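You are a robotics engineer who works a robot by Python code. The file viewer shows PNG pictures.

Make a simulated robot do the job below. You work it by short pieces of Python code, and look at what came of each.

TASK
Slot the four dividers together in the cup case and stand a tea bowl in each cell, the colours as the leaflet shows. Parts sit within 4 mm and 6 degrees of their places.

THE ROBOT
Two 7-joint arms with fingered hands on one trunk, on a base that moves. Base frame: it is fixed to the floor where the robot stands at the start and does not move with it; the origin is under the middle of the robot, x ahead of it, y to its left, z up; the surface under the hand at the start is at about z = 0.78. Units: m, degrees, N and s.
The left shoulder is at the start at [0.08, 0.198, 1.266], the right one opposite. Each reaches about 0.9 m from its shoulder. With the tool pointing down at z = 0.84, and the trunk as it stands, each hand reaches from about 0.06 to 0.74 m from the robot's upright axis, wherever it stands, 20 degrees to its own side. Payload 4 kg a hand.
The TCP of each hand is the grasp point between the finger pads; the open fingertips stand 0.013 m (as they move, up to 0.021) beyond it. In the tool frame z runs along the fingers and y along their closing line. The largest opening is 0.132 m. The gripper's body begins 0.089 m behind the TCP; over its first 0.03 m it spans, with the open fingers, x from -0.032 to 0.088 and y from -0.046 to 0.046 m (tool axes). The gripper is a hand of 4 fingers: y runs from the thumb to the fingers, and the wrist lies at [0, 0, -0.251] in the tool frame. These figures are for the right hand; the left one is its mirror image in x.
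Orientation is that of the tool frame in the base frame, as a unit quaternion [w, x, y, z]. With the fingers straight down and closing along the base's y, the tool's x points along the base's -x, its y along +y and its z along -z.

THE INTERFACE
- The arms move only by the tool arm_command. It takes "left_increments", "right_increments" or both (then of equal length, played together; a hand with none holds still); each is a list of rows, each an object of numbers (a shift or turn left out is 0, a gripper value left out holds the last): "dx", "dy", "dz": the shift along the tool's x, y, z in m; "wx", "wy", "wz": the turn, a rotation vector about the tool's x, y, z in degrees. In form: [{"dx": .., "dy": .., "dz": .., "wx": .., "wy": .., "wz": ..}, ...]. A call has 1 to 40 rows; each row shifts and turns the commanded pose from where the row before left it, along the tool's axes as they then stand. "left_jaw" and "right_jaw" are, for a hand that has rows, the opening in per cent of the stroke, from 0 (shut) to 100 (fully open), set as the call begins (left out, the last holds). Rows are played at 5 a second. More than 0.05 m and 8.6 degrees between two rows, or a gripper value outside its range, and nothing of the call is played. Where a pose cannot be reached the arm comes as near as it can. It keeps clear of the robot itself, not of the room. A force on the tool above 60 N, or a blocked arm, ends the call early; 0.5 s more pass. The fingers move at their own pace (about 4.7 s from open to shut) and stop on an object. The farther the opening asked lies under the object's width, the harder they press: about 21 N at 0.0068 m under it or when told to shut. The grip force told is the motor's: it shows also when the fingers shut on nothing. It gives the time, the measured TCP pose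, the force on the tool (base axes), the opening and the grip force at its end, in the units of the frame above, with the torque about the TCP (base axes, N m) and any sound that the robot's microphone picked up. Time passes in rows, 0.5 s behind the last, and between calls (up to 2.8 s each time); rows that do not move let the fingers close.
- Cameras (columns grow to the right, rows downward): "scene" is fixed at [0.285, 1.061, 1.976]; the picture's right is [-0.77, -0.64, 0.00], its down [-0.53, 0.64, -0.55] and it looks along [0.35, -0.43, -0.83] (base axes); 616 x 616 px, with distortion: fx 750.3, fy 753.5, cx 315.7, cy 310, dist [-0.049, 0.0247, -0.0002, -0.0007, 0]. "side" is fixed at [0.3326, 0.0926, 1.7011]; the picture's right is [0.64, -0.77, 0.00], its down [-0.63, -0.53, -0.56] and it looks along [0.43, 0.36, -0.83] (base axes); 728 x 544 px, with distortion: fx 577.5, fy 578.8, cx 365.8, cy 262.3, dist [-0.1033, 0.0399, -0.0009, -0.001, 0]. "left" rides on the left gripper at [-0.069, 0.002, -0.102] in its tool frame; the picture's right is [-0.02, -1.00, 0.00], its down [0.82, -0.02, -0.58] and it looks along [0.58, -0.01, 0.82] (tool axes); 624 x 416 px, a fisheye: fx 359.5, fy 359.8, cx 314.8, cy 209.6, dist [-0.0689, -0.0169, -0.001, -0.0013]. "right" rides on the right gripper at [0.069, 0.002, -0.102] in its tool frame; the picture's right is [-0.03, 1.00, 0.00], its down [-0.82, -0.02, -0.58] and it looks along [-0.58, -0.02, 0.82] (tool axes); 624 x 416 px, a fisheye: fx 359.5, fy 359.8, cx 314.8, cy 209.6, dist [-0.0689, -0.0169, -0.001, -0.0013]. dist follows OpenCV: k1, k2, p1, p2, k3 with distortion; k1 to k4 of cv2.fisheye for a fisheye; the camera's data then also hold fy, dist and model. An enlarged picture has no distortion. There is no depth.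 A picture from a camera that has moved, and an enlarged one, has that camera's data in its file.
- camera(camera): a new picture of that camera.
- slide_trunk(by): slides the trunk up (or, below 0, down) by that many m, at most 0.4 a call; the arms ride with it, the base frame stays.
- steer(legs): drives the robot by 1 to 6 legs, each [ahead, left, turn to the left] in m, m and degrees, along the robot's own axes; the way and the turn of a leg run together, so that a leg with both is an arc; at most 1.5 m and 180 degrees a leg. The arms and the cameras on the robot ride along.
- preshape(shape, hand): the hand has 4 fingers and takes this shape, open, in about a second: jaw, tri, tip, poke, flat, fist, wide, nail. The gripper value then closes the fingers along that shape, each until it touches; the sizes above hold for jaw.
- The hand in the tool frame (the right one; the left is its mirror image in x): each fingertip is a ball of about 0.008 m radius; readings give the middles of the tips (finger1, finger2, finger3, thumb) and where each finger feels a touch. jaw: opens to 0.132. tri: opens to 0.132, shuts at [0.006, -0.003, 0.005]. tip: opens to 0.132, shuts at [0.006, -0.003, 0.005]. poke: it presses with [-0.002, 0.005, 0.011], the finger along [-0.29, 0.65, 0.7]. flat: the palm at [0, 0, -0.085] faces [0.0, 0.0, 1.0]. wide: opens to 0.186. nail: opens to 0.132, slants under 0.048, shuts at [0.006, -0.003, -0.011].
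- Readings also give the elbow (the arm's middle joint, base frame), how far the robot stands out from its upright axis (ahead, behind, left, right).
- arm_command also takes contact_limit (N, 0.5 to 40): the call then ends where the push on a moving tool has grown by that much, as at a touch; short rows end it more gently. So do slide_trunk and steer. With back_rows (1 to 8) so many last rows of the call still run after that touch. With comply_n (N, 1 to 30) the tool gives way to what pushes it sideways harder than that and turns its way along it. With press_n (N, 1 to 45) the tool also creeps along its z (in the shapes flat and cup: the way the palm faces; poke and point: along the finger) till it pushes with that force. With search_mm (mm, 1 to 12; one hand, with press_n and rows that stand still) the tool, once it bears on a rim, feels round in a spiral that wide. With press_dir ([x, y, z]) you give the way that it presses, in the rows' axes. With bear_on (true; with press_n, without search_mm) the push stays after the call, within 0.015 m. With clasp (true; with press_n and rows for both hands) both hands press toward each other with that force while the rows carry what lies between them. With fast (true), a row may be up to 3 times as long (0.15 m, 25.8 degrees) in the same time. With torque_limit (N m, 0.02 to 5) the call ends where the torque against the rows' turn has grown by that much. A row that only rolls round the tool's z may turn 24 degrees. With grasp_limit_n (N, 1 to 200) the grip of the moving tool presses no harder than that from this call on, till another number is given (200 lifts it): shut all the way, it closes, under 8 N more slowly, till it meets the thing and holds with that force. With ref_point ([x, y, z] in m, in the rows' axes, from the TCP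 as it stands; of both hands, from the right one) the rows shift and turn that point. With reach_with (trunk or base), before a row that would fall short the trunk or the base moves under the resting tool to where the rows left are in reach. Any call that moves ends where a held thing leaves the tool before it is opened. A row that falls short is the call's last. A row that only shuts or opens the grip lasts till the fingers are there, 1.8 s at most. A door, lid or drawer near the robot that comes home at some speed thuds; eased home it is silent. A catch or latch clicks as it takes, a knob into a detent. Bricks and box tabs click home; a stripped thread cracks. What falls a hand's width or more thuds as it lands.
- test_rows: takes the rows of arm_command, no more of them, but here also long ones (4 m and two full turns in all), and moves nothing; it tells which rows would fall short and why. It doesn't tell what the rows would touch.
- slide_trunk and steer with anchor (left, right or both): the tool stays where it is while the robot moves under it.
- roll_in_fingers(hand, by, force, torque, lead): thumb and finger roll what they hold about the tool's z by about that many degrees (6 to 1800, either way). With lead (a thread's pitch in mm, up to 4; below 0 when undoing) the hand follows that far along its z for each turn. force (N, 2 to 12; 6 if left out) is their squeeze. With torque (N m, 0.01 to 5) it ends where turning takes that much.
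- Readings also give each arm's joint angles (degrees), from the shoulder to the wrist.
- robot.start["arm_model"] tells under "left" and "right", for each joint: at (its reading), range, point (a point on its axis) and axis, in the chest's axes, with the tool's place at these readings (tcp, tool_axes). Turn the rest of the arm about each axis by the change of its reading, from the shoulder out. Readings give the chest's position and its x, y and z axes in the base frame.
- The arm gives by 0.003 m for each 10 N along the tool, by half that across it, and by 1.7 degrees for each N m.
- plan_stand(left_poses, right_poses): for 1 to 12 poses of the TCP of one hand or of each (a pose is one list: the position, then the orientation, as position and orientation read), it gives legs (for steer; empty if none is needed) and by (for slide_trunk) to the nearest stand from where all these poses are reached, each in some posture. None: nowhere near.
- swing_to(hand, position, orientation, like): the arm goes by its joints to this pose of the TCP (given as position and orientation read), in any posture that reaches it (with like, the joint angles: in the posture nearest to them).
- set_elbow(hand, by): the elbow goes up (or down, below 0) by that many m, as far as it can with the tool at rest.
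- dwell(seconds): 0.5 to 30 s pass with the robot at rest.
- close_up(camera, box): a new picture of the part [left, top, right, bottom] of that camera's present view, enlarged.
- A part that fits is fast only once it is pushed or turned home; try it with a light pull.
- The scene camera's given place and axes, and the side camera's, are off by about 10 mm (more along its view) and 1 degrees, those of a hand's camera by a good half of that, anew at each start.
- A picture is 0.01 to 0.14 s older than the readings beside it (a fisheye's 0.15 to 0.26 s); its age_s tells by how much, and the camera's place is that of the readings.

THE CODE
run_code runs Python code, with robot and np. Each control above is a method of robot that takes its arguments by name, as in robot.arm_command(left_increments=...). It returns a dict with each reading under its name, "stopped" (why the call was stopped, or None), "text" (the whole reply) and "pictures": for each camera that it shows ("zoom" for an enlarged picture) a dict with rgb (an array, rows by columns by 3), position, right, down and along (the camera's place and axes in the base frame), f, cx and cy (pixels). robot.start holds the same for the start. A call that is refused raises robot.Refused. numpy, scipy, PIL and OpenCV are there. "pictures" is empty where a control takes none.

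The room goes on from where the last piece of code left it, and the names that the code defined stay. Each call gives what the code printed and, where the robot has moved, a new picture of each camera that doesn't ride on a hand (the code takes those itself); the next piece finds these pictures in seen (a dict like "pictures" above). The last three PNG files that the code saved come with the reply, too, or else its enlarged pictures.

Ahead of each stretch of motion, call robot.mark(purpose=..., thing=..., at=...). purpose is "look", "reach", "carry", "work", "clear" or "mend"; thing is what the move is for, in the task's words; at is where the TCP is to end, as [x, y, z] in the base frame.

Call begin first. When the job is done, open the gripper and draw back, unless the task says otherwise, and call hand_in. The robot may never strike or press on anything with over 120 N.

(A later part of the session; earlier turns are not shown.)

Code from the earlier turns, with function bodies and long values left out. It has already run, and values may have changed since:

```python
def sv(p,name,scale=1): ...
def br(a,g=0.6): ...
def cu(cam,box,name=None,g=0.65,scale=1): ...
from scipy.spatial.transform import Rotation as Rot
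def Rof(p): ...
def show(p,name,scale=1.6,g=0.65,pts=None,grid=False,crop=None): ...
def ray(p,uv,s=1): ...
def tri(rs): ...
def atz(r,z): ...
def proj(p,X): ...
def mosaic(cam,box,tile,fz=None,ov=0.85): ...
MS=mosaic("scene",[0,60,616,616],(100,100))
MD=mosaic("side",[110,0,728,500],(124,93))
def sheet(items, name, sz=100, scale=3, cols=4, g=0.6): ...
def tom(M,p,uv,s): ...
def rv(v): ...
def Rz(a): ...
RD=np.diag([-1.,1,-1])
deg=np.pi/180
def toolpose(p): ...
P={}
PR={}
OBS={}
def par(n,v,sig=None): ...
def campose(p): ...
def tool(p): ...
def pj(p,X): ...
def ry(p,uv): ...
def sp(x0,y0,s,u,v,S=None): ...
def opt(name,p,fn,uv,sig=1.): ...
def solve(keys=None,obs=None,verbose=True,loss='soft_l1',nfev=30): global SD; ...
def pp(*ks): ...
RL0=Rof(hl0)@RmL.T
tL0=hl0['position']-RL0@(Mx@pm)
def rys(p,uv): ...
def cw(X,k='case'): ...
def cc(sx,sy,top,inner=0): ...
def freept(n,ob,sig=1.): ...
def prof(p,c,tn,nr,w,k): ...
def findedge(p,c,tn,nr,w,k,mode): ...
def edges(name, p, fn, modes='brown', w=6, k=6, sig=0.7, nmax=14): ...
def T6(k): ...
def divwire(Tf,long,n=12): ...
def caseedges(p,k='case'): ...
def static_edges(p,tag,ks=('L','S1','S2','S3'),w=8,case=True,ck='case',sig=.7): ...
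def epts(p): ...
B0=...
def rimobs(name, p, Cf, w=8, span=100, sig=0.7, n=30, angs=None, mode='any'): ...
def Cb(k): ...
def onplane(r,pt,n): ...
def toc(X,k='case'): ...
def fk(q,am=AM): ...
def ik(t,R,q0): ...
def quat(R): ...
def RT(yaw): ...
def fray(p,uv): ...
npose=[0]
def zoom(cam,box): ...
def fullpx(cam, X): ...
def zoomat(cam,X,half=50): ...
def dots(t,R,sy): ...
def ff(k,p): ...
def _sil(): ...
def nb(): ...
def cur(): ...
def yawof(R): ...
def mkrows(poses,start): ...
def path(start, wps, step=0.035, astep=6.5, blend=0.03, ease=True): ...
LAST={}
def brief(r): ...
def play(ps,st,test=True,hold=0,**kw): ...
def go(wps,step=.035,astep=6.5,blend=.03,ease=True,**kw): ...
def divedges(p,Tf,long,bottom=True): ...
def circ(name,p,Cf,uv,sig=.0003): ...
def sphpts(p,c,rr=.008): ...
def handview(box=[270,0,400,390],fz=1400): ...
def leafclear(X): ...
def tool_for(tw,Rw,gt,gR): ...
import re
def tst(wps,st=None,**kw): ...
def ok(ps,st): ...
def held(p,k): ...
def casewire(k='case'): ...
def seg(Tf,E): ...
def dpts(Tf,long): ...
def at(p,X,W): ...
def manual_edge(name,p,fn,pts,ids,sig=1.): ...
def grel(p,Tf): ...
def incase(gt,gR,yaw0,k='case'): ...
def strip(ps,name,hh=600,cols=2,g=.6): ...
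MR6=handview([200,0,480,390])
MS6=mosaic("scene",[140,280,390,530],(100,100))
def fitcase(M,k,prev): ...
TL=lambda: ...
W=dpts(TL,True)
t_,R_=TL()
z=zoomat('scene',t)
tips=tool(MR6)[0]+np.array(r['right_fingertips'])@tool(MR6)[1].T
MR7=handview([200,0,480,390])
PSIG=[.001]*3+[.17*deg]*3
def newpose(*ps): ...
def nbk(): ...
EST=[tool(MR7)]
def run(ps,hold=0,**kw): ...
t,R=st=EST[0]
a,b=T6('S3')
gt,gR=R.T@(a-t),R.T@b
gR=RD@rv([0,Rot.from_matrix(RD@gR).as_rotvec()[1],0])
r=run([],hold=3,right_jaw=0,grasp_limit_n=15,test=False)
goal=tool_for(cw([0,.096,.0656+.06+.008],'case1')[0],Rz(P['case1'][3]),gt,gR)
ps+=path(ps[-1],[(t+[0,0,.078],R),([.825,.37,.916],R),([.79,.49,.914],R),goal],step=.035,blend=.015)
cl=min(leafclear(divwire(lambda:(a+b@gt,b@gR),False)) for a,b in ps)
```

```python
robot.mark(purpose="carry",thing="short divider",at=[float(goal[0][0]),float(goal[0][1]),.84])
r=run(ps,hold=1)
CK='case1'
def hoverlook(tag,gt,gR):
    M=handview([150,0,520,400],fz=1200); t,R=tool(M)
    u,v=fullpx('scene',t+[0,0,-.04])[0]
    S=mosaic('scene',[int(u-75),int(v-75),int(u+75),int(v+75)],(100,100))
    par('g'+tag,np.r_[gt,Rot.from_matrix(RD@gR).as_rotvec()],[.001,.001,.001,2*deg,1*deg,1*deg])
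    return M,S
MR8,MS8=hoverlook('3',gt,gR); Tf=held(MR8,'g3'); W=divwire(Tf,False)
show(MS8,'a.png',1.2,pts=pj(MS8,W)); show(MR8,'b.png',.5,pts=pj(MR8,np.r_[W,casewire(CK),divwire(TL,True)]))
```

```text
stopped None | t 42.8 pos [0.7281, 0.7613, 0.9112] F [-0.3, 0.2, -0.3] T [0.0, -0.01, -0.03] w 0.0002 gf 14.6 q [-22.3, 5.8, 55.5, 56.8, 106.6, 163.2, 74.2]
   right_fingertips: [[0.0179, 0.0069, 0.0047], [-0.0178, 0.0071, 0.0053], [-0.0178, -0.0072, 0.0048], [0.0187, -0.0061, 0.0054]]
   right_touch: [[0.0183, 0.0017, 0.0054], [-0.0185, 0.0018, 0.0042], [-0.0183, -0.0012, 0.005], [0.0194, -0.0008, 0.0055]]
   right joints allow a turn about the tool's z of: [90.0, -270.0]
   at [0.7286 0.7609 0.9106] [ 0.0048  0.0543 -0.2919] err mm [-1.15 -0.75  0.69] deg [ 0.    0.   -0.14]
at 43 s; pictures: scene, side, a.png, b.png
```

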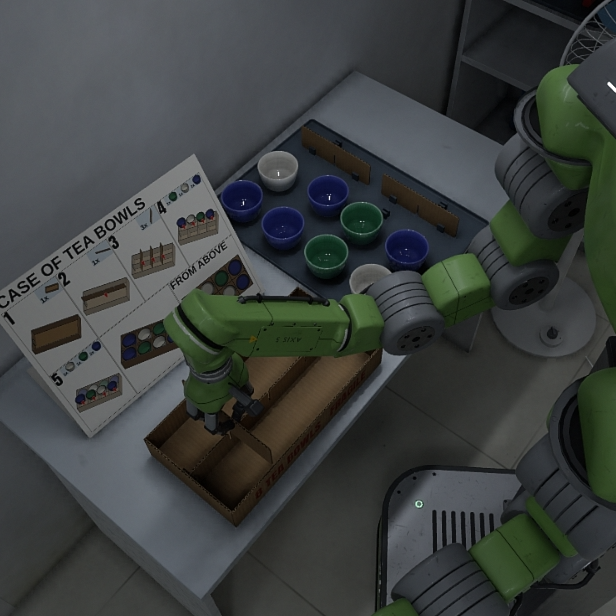

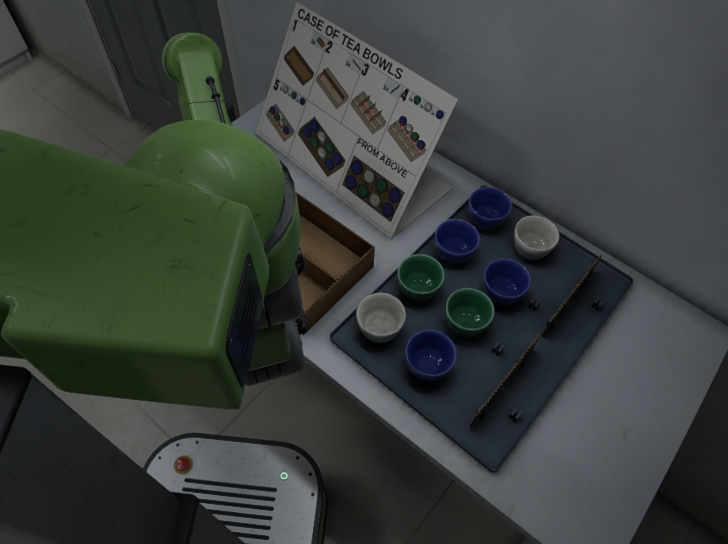

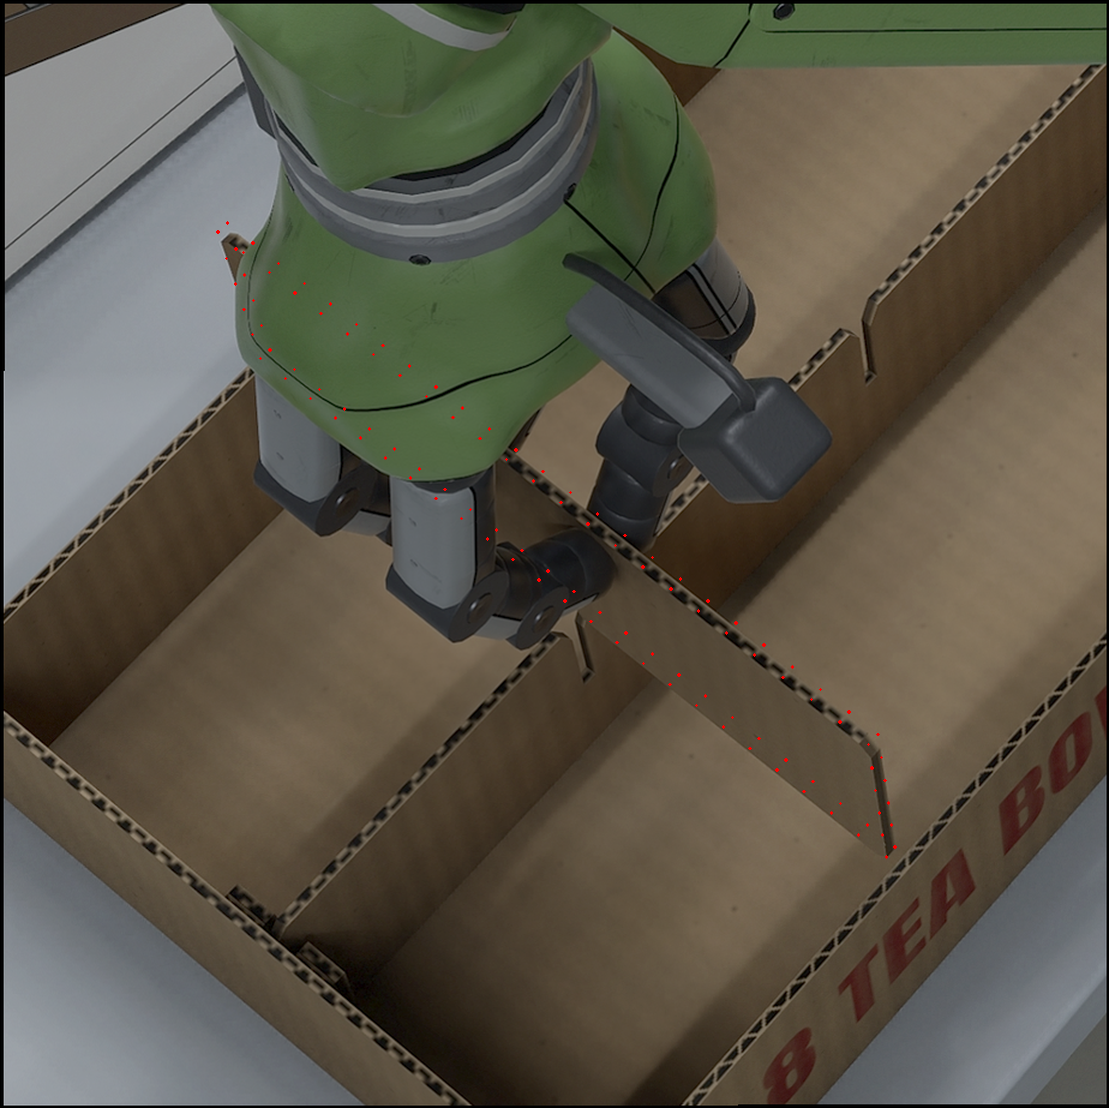

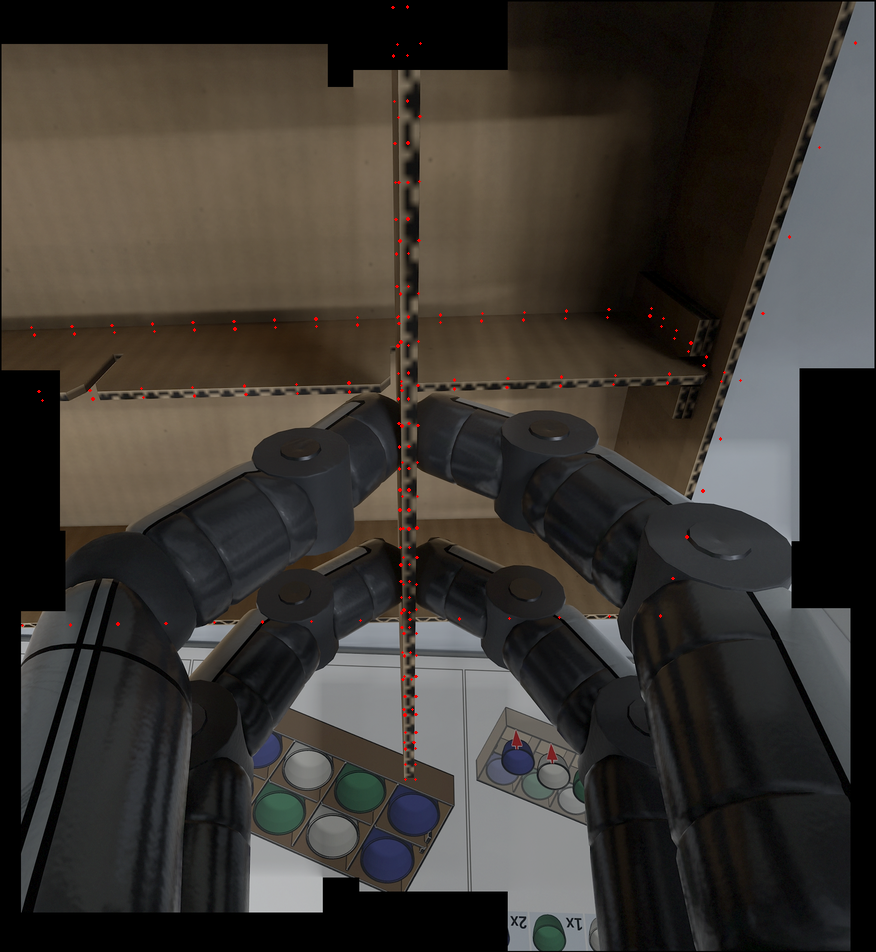

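```python
TL=lambda:(cw([0,0,.063],CK)[0],Rz(P[CK][3]+np.pi/2))
def fit_hover(M,S,g,ys,w0=45):
    Tf=held(M,g); l=P['dd'][1]/2;H=.06;h=.0015; k=M['pose']; names=[]
    for w in(w0,10):
        edges('t_c',M,caseedges(M,CK),w=w,sig=1.2,nmax=30); solve(keys=[k],obs=['t_c'],verbose=False)
    for w in(7,4):
        n=[edges('t_c',M,caseedges(M,CK),w=5,sig=1.2,nmax=30),
        edges('t_L',M,seg(TL,[[[ys+s*.012,v*h,0],[ys+s*.085,v*h,0],[ys+s*.05,0,0]] for s in(-1,1) for v in(-1,1)]),'-',w=w-2,k=12,sig=1.5,nmax=6),
        edges('t_t',M,seg(Tf,[[[-.055,v*h,0],[-.03,v*h,0],[-.04,0,0]] for v in(-1,1)]),'-',w=w,k=20,sig=1.5,nmax=6),
        edges('t_f',M,seg(Tf,[[[.04,h,0],[.06,h,0],[.05,0,0]]]),w=w,k=10,sig=1.5,nmax=6),
        edges('t_b',M,seg(Tf,[[[-.05,-h,-H],[-.02,-h,-H],[-.03,0,-H]]]),'+',w=w,k=12,sig=1.2,nmax=8),
        edges('t_sb',S,seg(Tf,[[[-l+.008,h,-H],[-.035,h,-H],[-.05,h,0]],[[-l,-h,-.01],[-l,-h,-.05],[-.05,0,-.03]]]),'+',w=w),
        edges('t_st',S,seg(Tf,[[[-l+.008,h,0],[-.035,h,0],[-.05,0,0]]]),'-',w=w-1,k=10)]
        names=[o for o in OBS if o.startswith('t_')]
        solve(keys=[k,g],obs=names,verbose=w==4)
    print(n); pp(k,g)
    for o in names: del OBS[o]
    a,b=Tf(); print('top centre',toc(a,CK)*1000,'rot',Rot.from_matrix(Rz(P[CK][3]).T@b).as_rotvec()/deg,'\n bottom',[(toc(a+b@[u,0,-.06],CK)*1000).round(1) for u in(-l,0,l)])
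    W=dpts(Tf,False); WL=dpts(TL,True); WW=np.r_[W,WL,casewire(CK)]
    sheet([at(S,a+b@[-l,0,-.03],W),at(S,a+b@[l,0,-.01],W),at(S,a+b@[0,0,-.06],WW),at(M,cw([0,ys,.055],CK)[0],WW),at(M,a+b@[l-.005,0,0],W),at(M,a+b@[-.04,0,0],W)],'a.png',sz=120,scale=3.6,cols=3)
fit_hover(MR8,MS8,'g3',.096)
```

```text
cost 13.3 n 75 {}
[24, 15, 8, 4, 8, 4, 0]
p8 [-0.0002  0.0024 -0.0002  0.0036  0.0038  0.0024] +- [0.0002 0.0005 0.0005 0.0023 0.0024 0.0014]
g3 [ 0.0034  0.0003 -0.0026 -0.0085 -0.0107 -0.0039] +- [0.0008 0.0001 0.001  0.0012 0.012  0.0012]
top centre [ -3.4425  97.3963 133.8413] rot [-0.2807 -0.3381 -0.2248] 
 bottom [array([-96.7,  97.5,  73.3]), array([-3.1, 97.1, 73.8]), array([90.6, 96.7, 74.4])]
at 43 s; pictures: a.png
```

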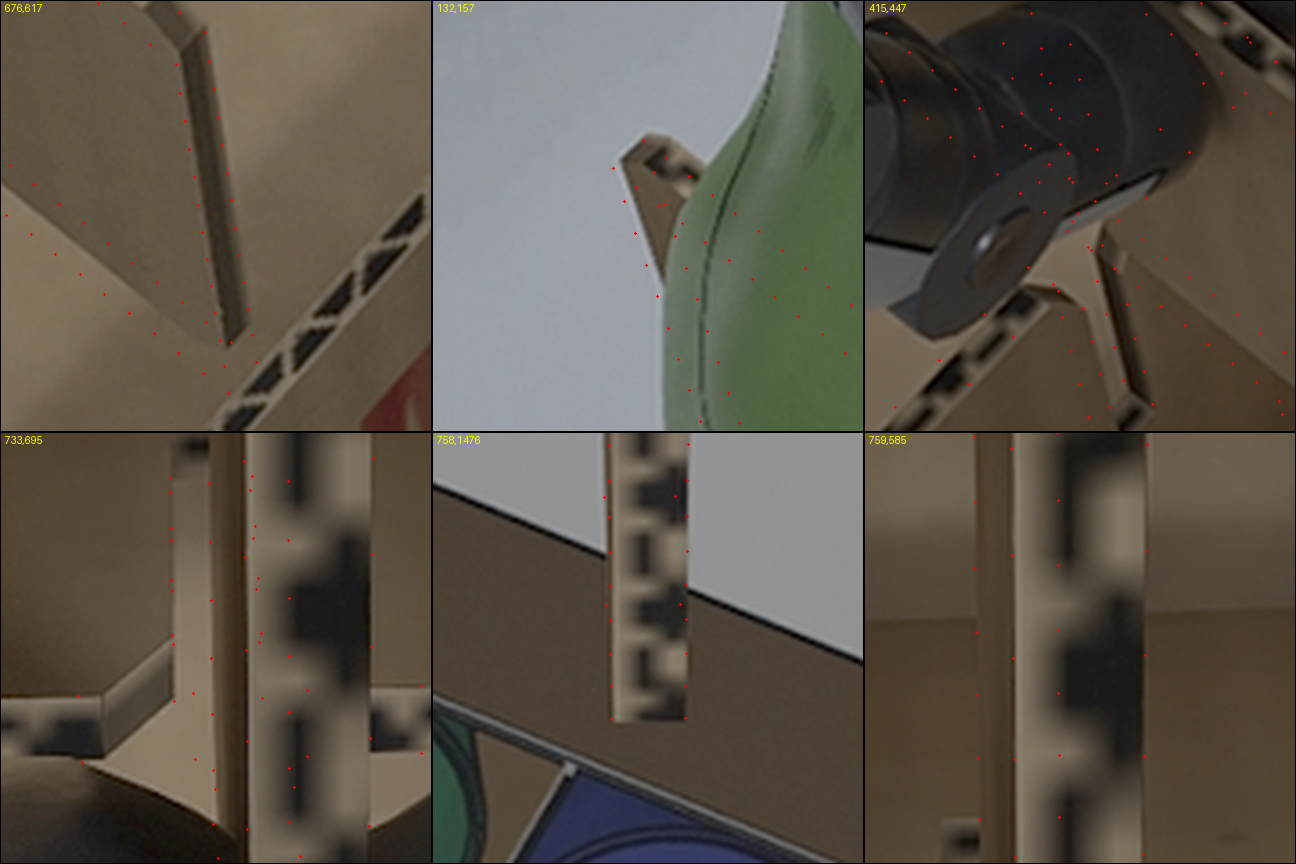

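```python
# chamfer sizes from the start mosaic (S1, +y face)
a,b=T6('S1')
for q in[(657,385),(661,381),(1119,645),(1121,653),(1101,760),(1096,767),(647,497),(651,505),(857,625),(864,619),(871,569),(879,574),(874,626),(878,639)]:
    print(q,((onplane(ry(MS,(1700+q[0],330+q[1])),a+b@[0,.0015,0],b[:,1])-a)@b*1000).round(1))
def fit_hover(M,S,g,ys,w0=45,extra=None):
    Tf=held(M,g); l=P['dd'][1]/2;H=.06;h=.0015; k=M['pose']; names=[]
    P[g]=PR[g][0].copy()
    for w in(w0,10):
        edges('t_c',M,caseedges(M,CK),w=w,sig=1.2,nmax=30); solve(keys=[k],obs=['t_c'],verbose=False)
    if extra: extra()
    for w,ws in((7,11),(5,5),(4,4)):
        n=[edges('t_c',M,caseedges(M,CK),w=5,sig=1.2,nmax=30),
        edges('t_L',M,seg(TL,[[[ys+s*.012,v*h,0],[ys+s*.085,v*h,0],[ys+s*.05,0,0]] for s in(-1,1) for v in(-1,1)]),'-',w=w-1,k=12,sig=4,nmax=6),
        edges('t_t',M,seg(Tf,[[[-.055,v*h,0],[-.03,v*h,0],[-.04,0,0]] for v in(-1,1)]),'-',w=w,k=20,sig=1.5,nmax=6),
        edges('t_f',M,seg(Tf,[[[.04,h,0],[.06,h,0],[.05,0,0]]]),w=w,k=10,sig=1.5,nmax=6),
        edges('t_b',M,seg(Tf,[[[-.05,-h,-H],[-.02,-h,-H],[-.03,0,-H]]]),'+',w=w,k=12,sig=1.2,nmax=8),
        edges('t_sb',S,seg(Tf,[[[-l+.008,h,-H],[-.035,h,-H],[-.05,h,0]]]),'+',w=ws),
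        edges('t_se',S,seg(Tf,[[[-l,-h,-.01],[-l,-h,-.05],[-.05,0,-.03]]]),'+',w=ws-1),
        edges('t_sf',S,seg(Tf,[[[l,h,-.007],[l,h,-.05],[.05,0,-.03]]]),w=ws-1,k=4)]
        names=[o for o in OBS if o.startswith('t_')]
        solve(keys=[k,g],obs=names,verbose=w==4)
    print(n); pp(k,g)
    for o in names: del OBS[o]
    a,b=Tf(); print('top centre',toc(a,CK)*1000,'rot',Rot.from_matrix(Rz(P[CK][3]).T@b).as_rotvec()/deg,'\n bottom',[(toc(a+b@[u,0,-.06],CK)*1000).round(1) for u in(-l,0,l)])
    W=dpts(Tf,False); WL=dpts(TL,True); WW=np.r_[W,WL,casewire(CK)]
    sheet([at(S,a+b@[-l,0,-.03],W),at(S,a+b@[l,0,-.01],W),at(S,a+b@[0,0,-.06],WW),at(M,cw([0,ys,.055],CK)[0],WW),at(M,a+b@[l-.005,0,0],W),at(M,a+b@[-.04,0,0],W)],'a.png',sz=120,scale=3.6,cols=3)
fit_hover(MR8,MS8,'g3',.096)
```

```text
(657, 385) [93.1  1.5 -2.6]
(661, 381) [91.6  1.5  0.3]
(1119, 645) [-92.    1.5   2.6]
(1121, 653) [-93.3   1.5  -0.3]
(1101, 760) [-94.6   1.5 -53.2]
(1096, 767) [-93.4   1.5 -57.8]
(647, 497) [ 93.2   1.5 -57.7]
(651, 505) [ 91.2   1.5 -60.4]
(857, 625) [  3.7   1.5 -58.6]
(864, 619) [  1.4   1.5 -53.8]
(871, 569) [  1.6   1.5 -28.7]
(879, 574) [ -1.7   1.5 -28.8]
(874, 626) [ -2.8   1.5 -54.3]
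(878, 639) [ -5.1   1.5 -59.2]
cost 22.8 n 92 {'t_c': 1.3}
[25, 16, 7, 4, 7, 14, 4, 3]
p8 [-0.0007  0.0016  0.0008  0.0053  0.0075  0.0035] +- [0.0003 0.0003 0.0004 0.0022 0.0023 0.0013]
g3 [ 0.0022  0.0002 -0.0045 -0.0087 -0.0135 -0.006 ] +- [0.0005 0.0001 0.0013 0.0012 0.0099 0.001 ]
top centre [ -2.6325  96.4693 136.7384] rot [-0.1928 -0.2913 -0.2794] 
 bottom [array([-96. ,  96.7,  76.3]), array([-2.3, 96.3, 76.7]), array([91.3, 95.8, 77.2])]
at 43 s; pictures: a.png
```

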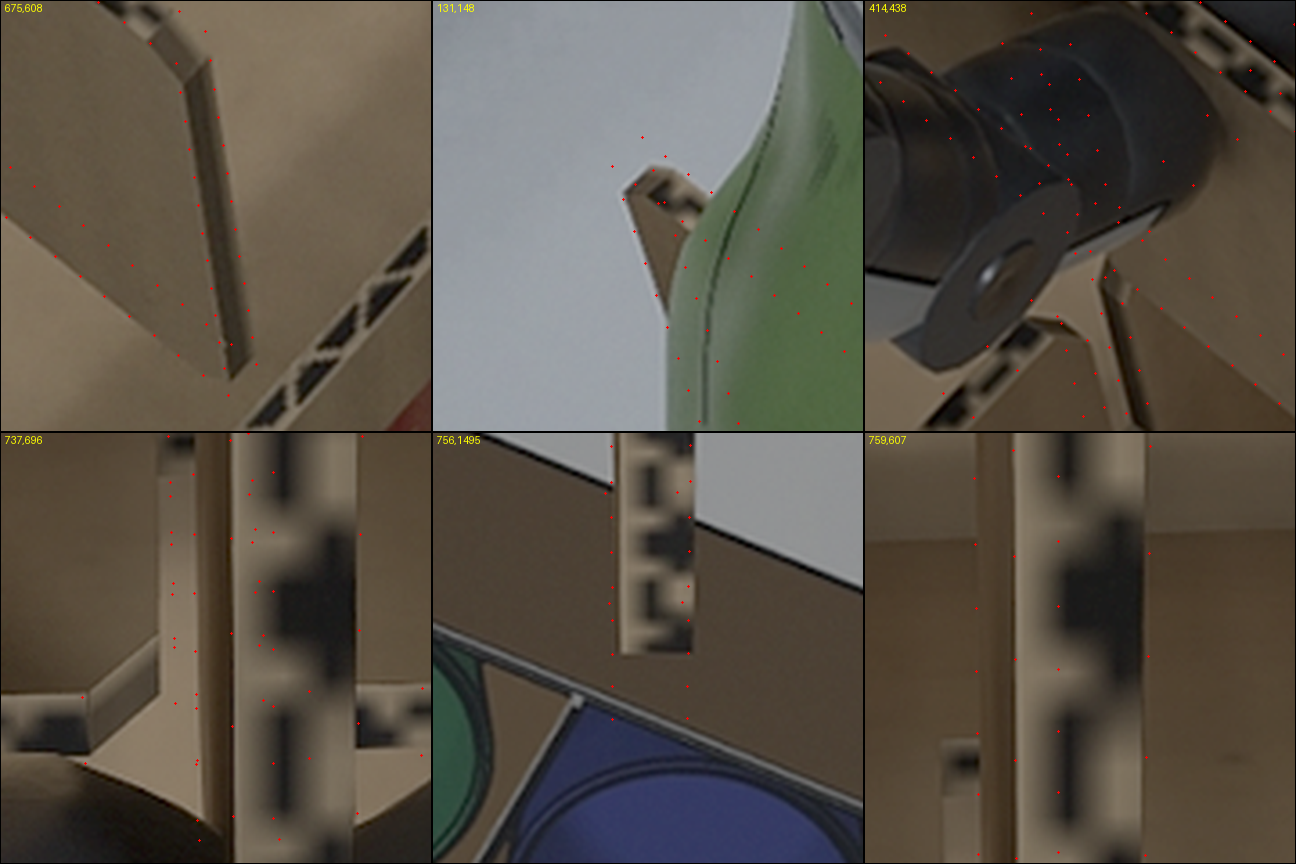

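```python
def insert1(M,g,ys,adj=(0,0,0)):
    global gt,gR
    EST[0]=st=tool(M); a,b=held(M,g)(); a=a+np.array(adj); gt,gR=st[1].T@(a-st[0]),st[1].T@b
    z=toc(a,CK)[2]
    g1=tool_for(cw([0,ys,max(z-.005,.129)],CK)[0],Rz(P[CK][3]),gt,gR); g2=tool_for(cw([0,ys,.105],CK)[0],Rz(P[CK][3]),gt,gR)
    ps=path(st,[g1],step=.004,ease=False)+path(g1,[g2],step=.0048,ease=False)
    r=run(ps,hold=2,contact_limit=3)
    strip([zoomat('scene',cw([-.03,ys,.07],CK)[0],60),zoom('right',[260,90,410,240]),zoom('right',[280,260,390,370]),zoomat('side',cw([.04,ys,.07],CK)[0],50)],'a.png')
    return r
def insert2(ys):
    st=EST[0]
    g1=tool_for(cw([0,ys,.066],CK)[0],Rz(P[CK][3]),gt,gR); g2=tool_for(cw([0,ys,.059],CK)[0],Rz(P[CK][3]),gt,gR)
    robot.mark(purpose="work",thing="short divider",at=[float(x) for x in g1[0]-[0,0,.003]])
    r=run(path(st,[g1],step=.0048,ease=False)+path(g1,[g2],step=.0015,ease=False),hold=2,contact_limit=5)
    t,R=LAST['pose']; print('top z mm',toc(t+R@gt,CK)*1000)
    strip([zoomat('scene',cw([-.03,ys,.07],CK)[0],60),zoom('right',[260,150,410,340])],'a.png')
    return r
r=insert1(MR8,'g3',.096,adj=(0,.0006,-.0005))
```

```text
stopped None | t 45.0 pos [0.7323, 0.76, 0.877] F [-0.1, 0.8, 0.6] T [-0.02, -0.02, 0.0] w 0.0002 gf 14.8 q [-21.9, 5.8, 49.8, 58.5, 117.3, 151.1, 84.1]
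   right_mean force: [-0.26, 0.05, 0.09]
   right_fingertips: [[0.0179, 0.0069, 0.0047], [-0.0178, 0.0071, 0.0053], [-0.0178, -0.0072, 0.0048], [0.0187, -0.0061, 0.0054]]
   right_touch: [[0.0186, 0.0029, 0.0052], [-0.0178, 0.0027, 0.0042], [-0.0176, -0.0009, 0.0052], [0.019, -0.0008, 0.0054]]
   right joints allow a turn about the tool's z of: [100.0, -280.0]
   at [0.7308 0.7608 0.8757] [-0.0941  0.0326  0.1588] err mm [ 0.32 -0.56 -4.54] deg [-0.59 -0.74 -0.03]
at 45 s; pictures: scene, side, a.png
```

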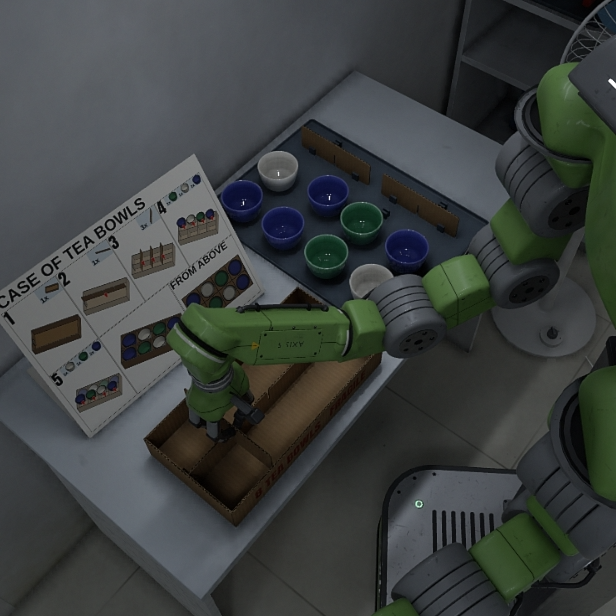

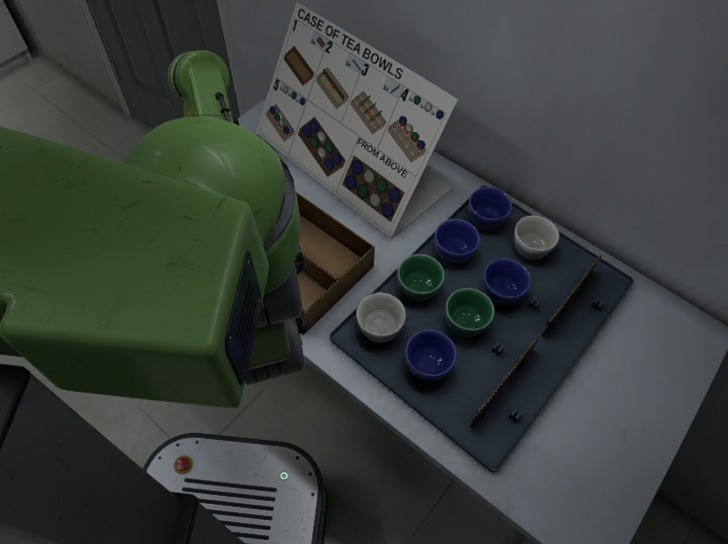

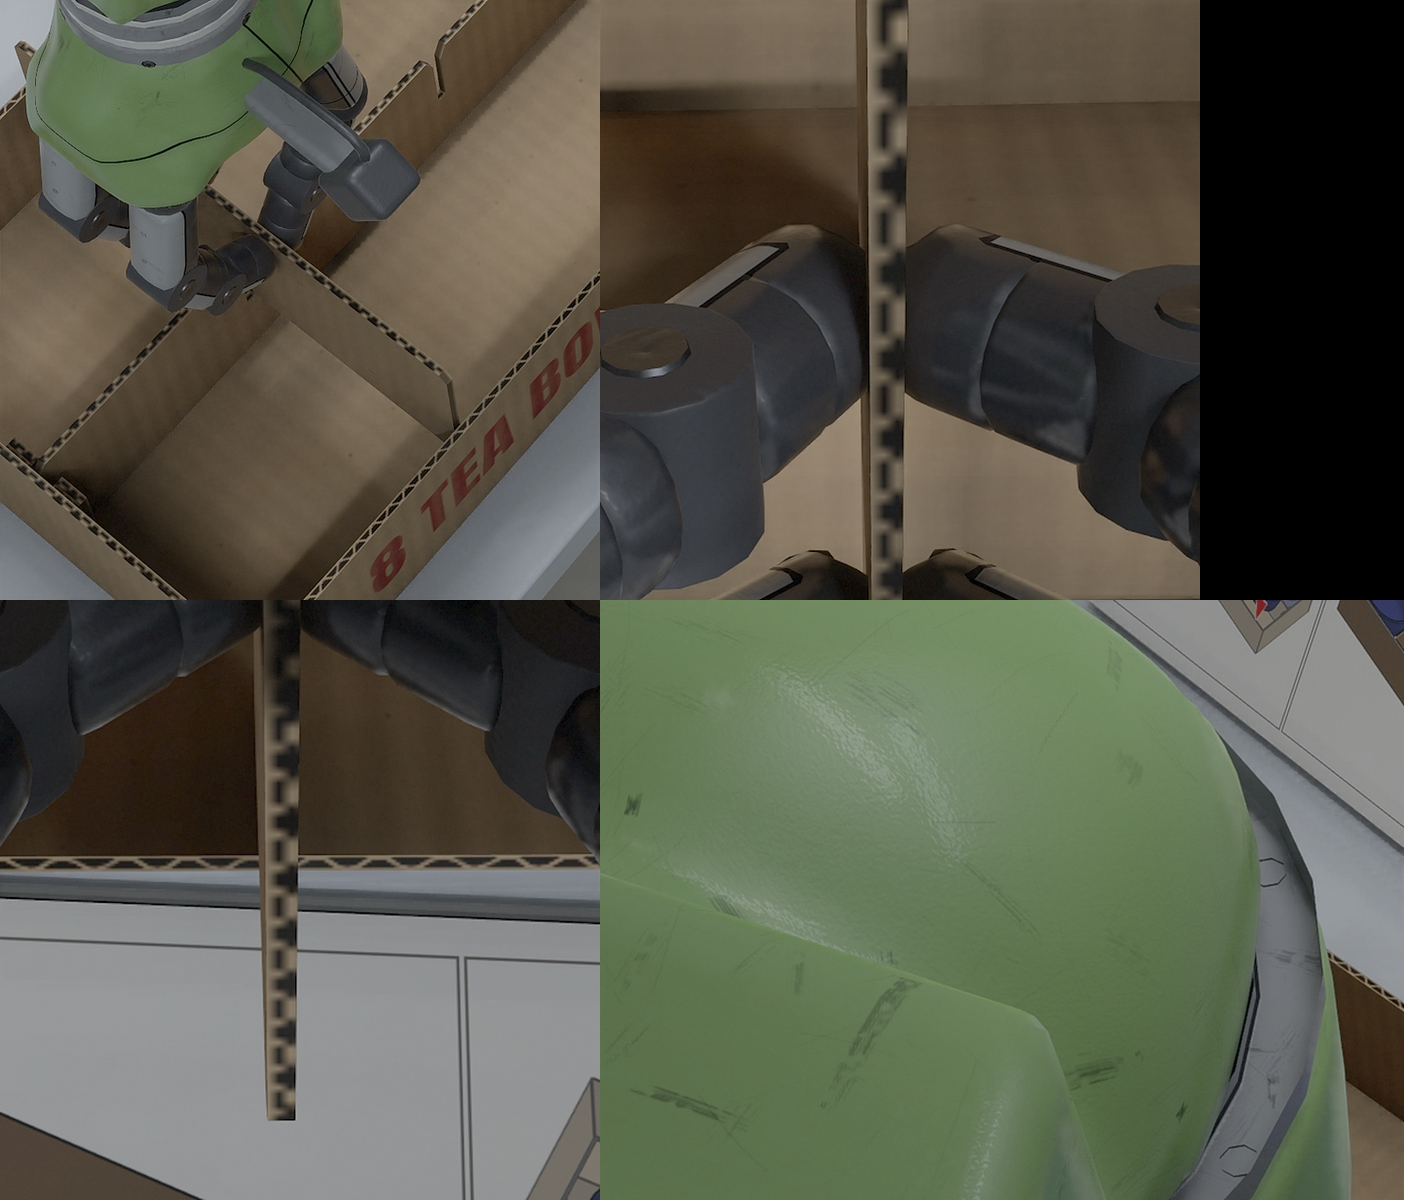

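```python
def insert2(ys,gz):
    t,R=st=EST[0]=cur(); zb=P[CK][2]+.063+gz
    g1=(np.r_[t[:2],zb+.003],R); g2=(np.r_[t[:2],zb-.0035],R)
    robot.mark(purpose="work",thing="short divider",at=[float(t[0]),float(t[1]),float(zb)])
    r=run(path(st,[g1],step=.0048,ease=False)+path(g1,[g2],step=.0015,ease=False),hold=2,contact_limit=5)
    print('expected seat z',zb)
    strip([zoomat('scene',cw([-.03,ys,.07],CK)[0],60),zoom('right',[240,150,430,340])],'a.png',hh=700)
    return r
r=insert2(.096,-.003)
```

```text
stopped None | t 48.0 pos [0.7304, 0.7595, 0.8387] F [-0.7, 0.1, 1.7] T [-0.02, 0.03, 0.01] w 0.0002 gf 15.1 q [-21.9, 7.3, 40.7, 62.4, 124.0, 142.9, 90.7]
   right_mean force: [0.01, -0.36, 1.06]
   right_fingertips: [[0.0179, 0.0069, 0.0047], [-0.0178, 0.0071, 0.0053], [-0.0178, -0.0072, 0.0048], [0.0187, -0.0061, 0.0054]]
   right_touch: [[0.0181, 0.0025, 0.0051], [-0.0179, 0.003, 0.005], [-0.0183, -0.0012, 0.0045], [0.019, -0.0011, 0.0055]]
   right joints allow a turn about the tool's z of: [90.0, -280.0]
   at [0.7327 0.7603 0.8378] [-0.0419  0.1282  0.1483] err mm [ 1.83 -0.52  2.13] deg [ 0.05  0.1  -0.01]
expected seat z 0.8392142916555531
at 48 s; pictures: scene, side, a.png
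```

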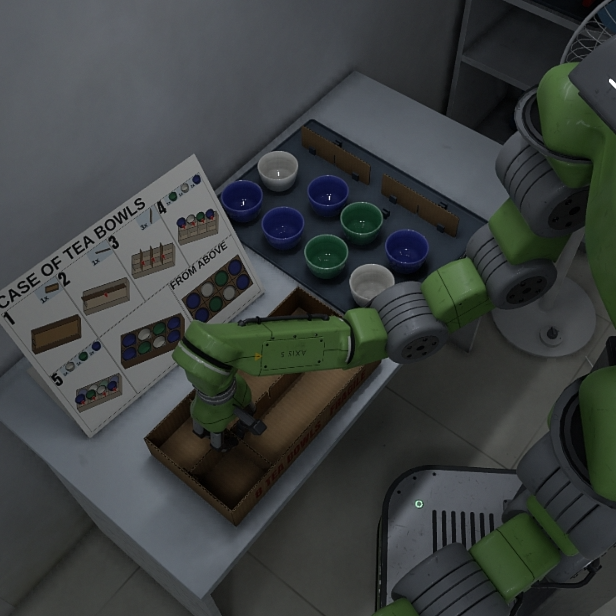

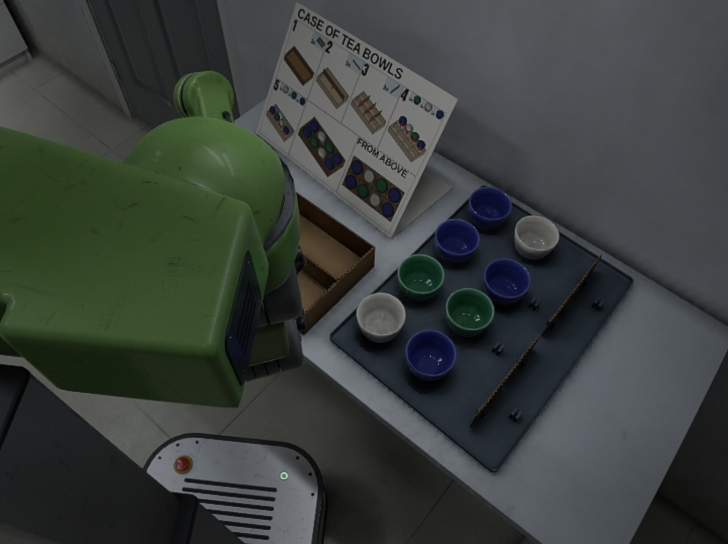

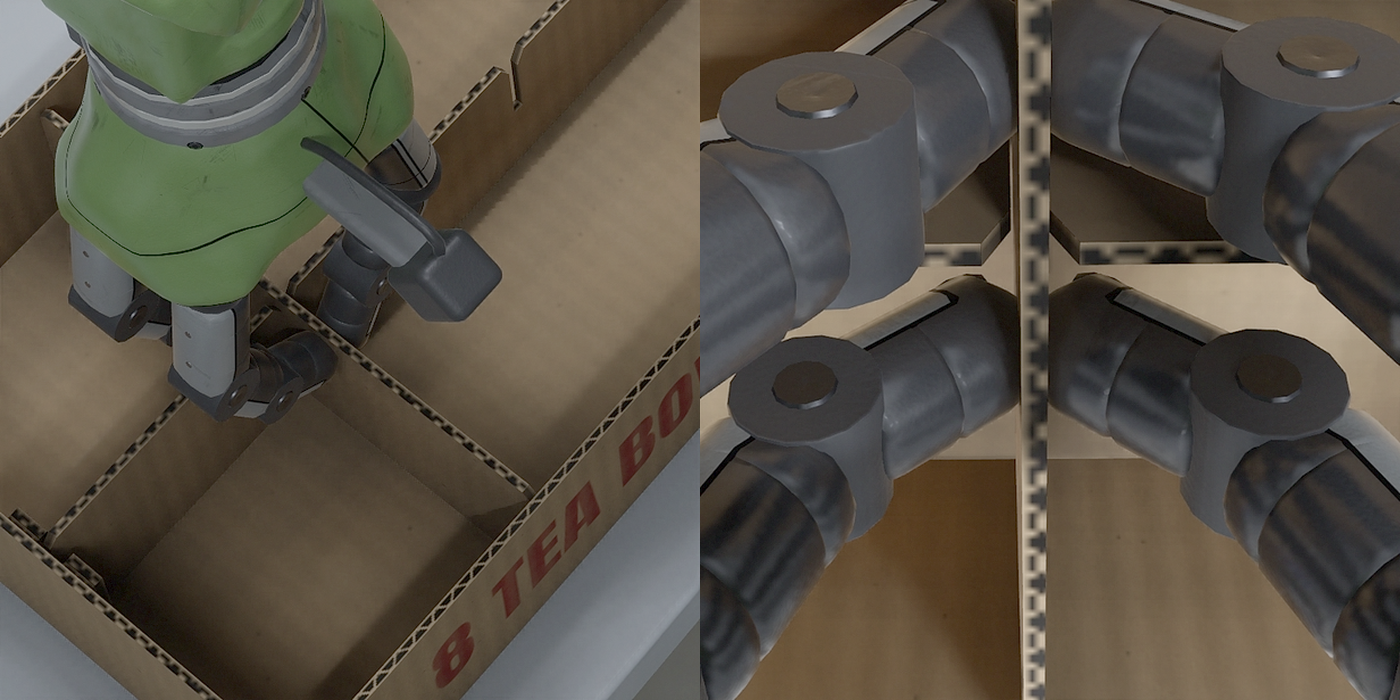

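```python
t,R=EST[0]
r=run([(t+[0,0,-.001],R),(t+[0,0,-.0018],R)],hold=2,contact_limit=4)
def sync():
    t,R=cur(); r=LAST['r']; q=r['right_orientation']; R2=Rot.from_quat([*q[1:],q[0]]).as_matrix()
    EST[0]=((t+np.array(r['right_position'])-[0,0,.001])/2,Rot.from_matrix([R,R2]).mean().as_matrix()); return EST[0]
def release_and_next(k,via):
    t,R=st=sync()
    robot.mark(purpose="clear",thing="short divider",at=[float(t[0]),float(t[1]),.878])
    r=run([st,st]+path(st,[(np.r_[t[:2],.878],R)],step=.02,ease=False),right_jaw=12)
    t3=P[k][:3].copy(); y3=P[k][5]/deg
    robot.mark(purpose="reach",thing="short divider",at=[float(t3[0]),float(t3[1]),.837])
    r=run(path(EST[0],via+[([t3[0],t3[1],.868],RT(y3))],step=.04,blend=.03),hold=1)
    M=handview([200,0,480,390]); 
    for w in(30,8):
        static_edges(M,'x',ks=(k,),w=w,sig=1.5,case=False); solve(keys=[M['pose']],obs=[f'e_{k}_x'])
    del OBS[f'e_{k}_x']; pp(M['pose']); t,R=EST[0]=tool(M); print(k,'in tool',R.T@(P[k][:3]-t),yawof(R))
    show(M,'a.png',.5,pts=pj(M,divwire(lambda:T6(k),False)))
    z=zoomat('scene',t); tips=t+np.array(r['right_fingertips'])@R.T; show(z,'b.png',1.6,pts=np.concatenate([pj(z,divwire(lambda:T6(k),False))]+[sphpts(z,c) for c in tips[[0,3]]]))
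    return M
assert r['right_mean force'][2]>2 or r['stopped']
MR9=release_and_next('S2',[([.845,.47,.888],RT(0))])
```

```text
stopped stopped in row 4 (right hand): the force on the tool changed by as much as was asked; the commanded pose now lies on the row's line, as far along as the tool got | t 49.3 pos [0.7306, 0.7593, 0.8387] F [-0.4, 0.0, 0.2] T [0.0, 0.03, -0.01] w 0.0002 gf 15.0 q [-21.8, 7.3, 40.7, 62.4, 123.9, 143.0, 90.6]
   right_mean force: [-0.37, 0.35, 5.04]
   right_fingertips: [[0.0179, 0.0069, 0.0047], [-0.0185, 0.0076, 0.0038], [-0.0178, -0.0072, 0.0048], [0.0187, -0.0061, 0.0054]]
   right_touch: [[0.0183, 0.0014, 0.0051], [-0.0179, 0.0015, 0.0042], [-0.0181, -0.0012, 0.005], [0.0193, -0.0014, 0.0053]]
   right joints allow a turn about the tool's z of: [90.0, -280.0]
   stopped in row 4 (right hand): the force on the tool changed by as much as was asked; the commanded pose now lies on the row's line, as far along as the tool got
   at [0.7329 0.7601 0.8378] [-0.066   0.1285  0.1464] err mm [ 2.03 -0.77  3.93] deg [ 0.03  0.1  -0.01]
stopped None | t 51.4 pos [0.7324, 0.7608, 0.8783] F [-0.4, 0.6, -0.1] T [0.01, 0.03, -0.02] w 0.017 gf 0.0 q [-21.9, 6.1, 49.1, 59.0, 116.8, 151.8, 83.5]
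   right_fingertips: [[0.0179, 0.0159, 0.0046], [-0.0182, 0.0155, 0.0045], [-0.0178, -0.0162, 0.0044], [0.019, -0.016, 0.0053]]
   right joints allow a turn about the tool's z of: [100.0, -280.0]
   at [0.7321 0.7619 0.8757] [-0.0509  0.2007  0.2429] err mm [ 0.31  2.22 -2.34] deg [ 0.04  0.02 -0.  ]
stopped None | t 56.5 pos [0.9962, 0.1438, 0.8647] F [1.0, 0.2, -0.3] T [-0.01, 0.02, 0.05] w 0.017 gf 0.1 q [58.5, 32.1, 34.6, 34.2, 135.9, 125.9, 23.5]
   right_fingertips: [[0.0179, 0.0159, 0.0046], [-0.0182, 0.0155, 0.0045], [-0.0178, -0.0162, 0.0044], [0.019, -0.016, 0.0053]]
   right joints allow a turn about the tool's z of: [150.0, -200.0]
   at [0.9966 0.1432 0.8653] [ 0.1816  0.0287 -1.1574] err mm [-0.94  0.18 -2.74] deg [0.18 0.02 0.02]
cost 29.6 n 27 {'e_S2_x': 4.3}
cost 2.4 n 29 {}
p9 [-0.     -0.0024 -0.0001  0.0008 -0.      0.0001] +- [0.001  0.0001 0.001  0.0013 0.003  0.0008]
S2 in tool [-0.0009  0.0021  0.0218] [ 0.2297  0.0271 -1.153 ]
at 57 s; pictures: scene, side, a.png, b.png
```

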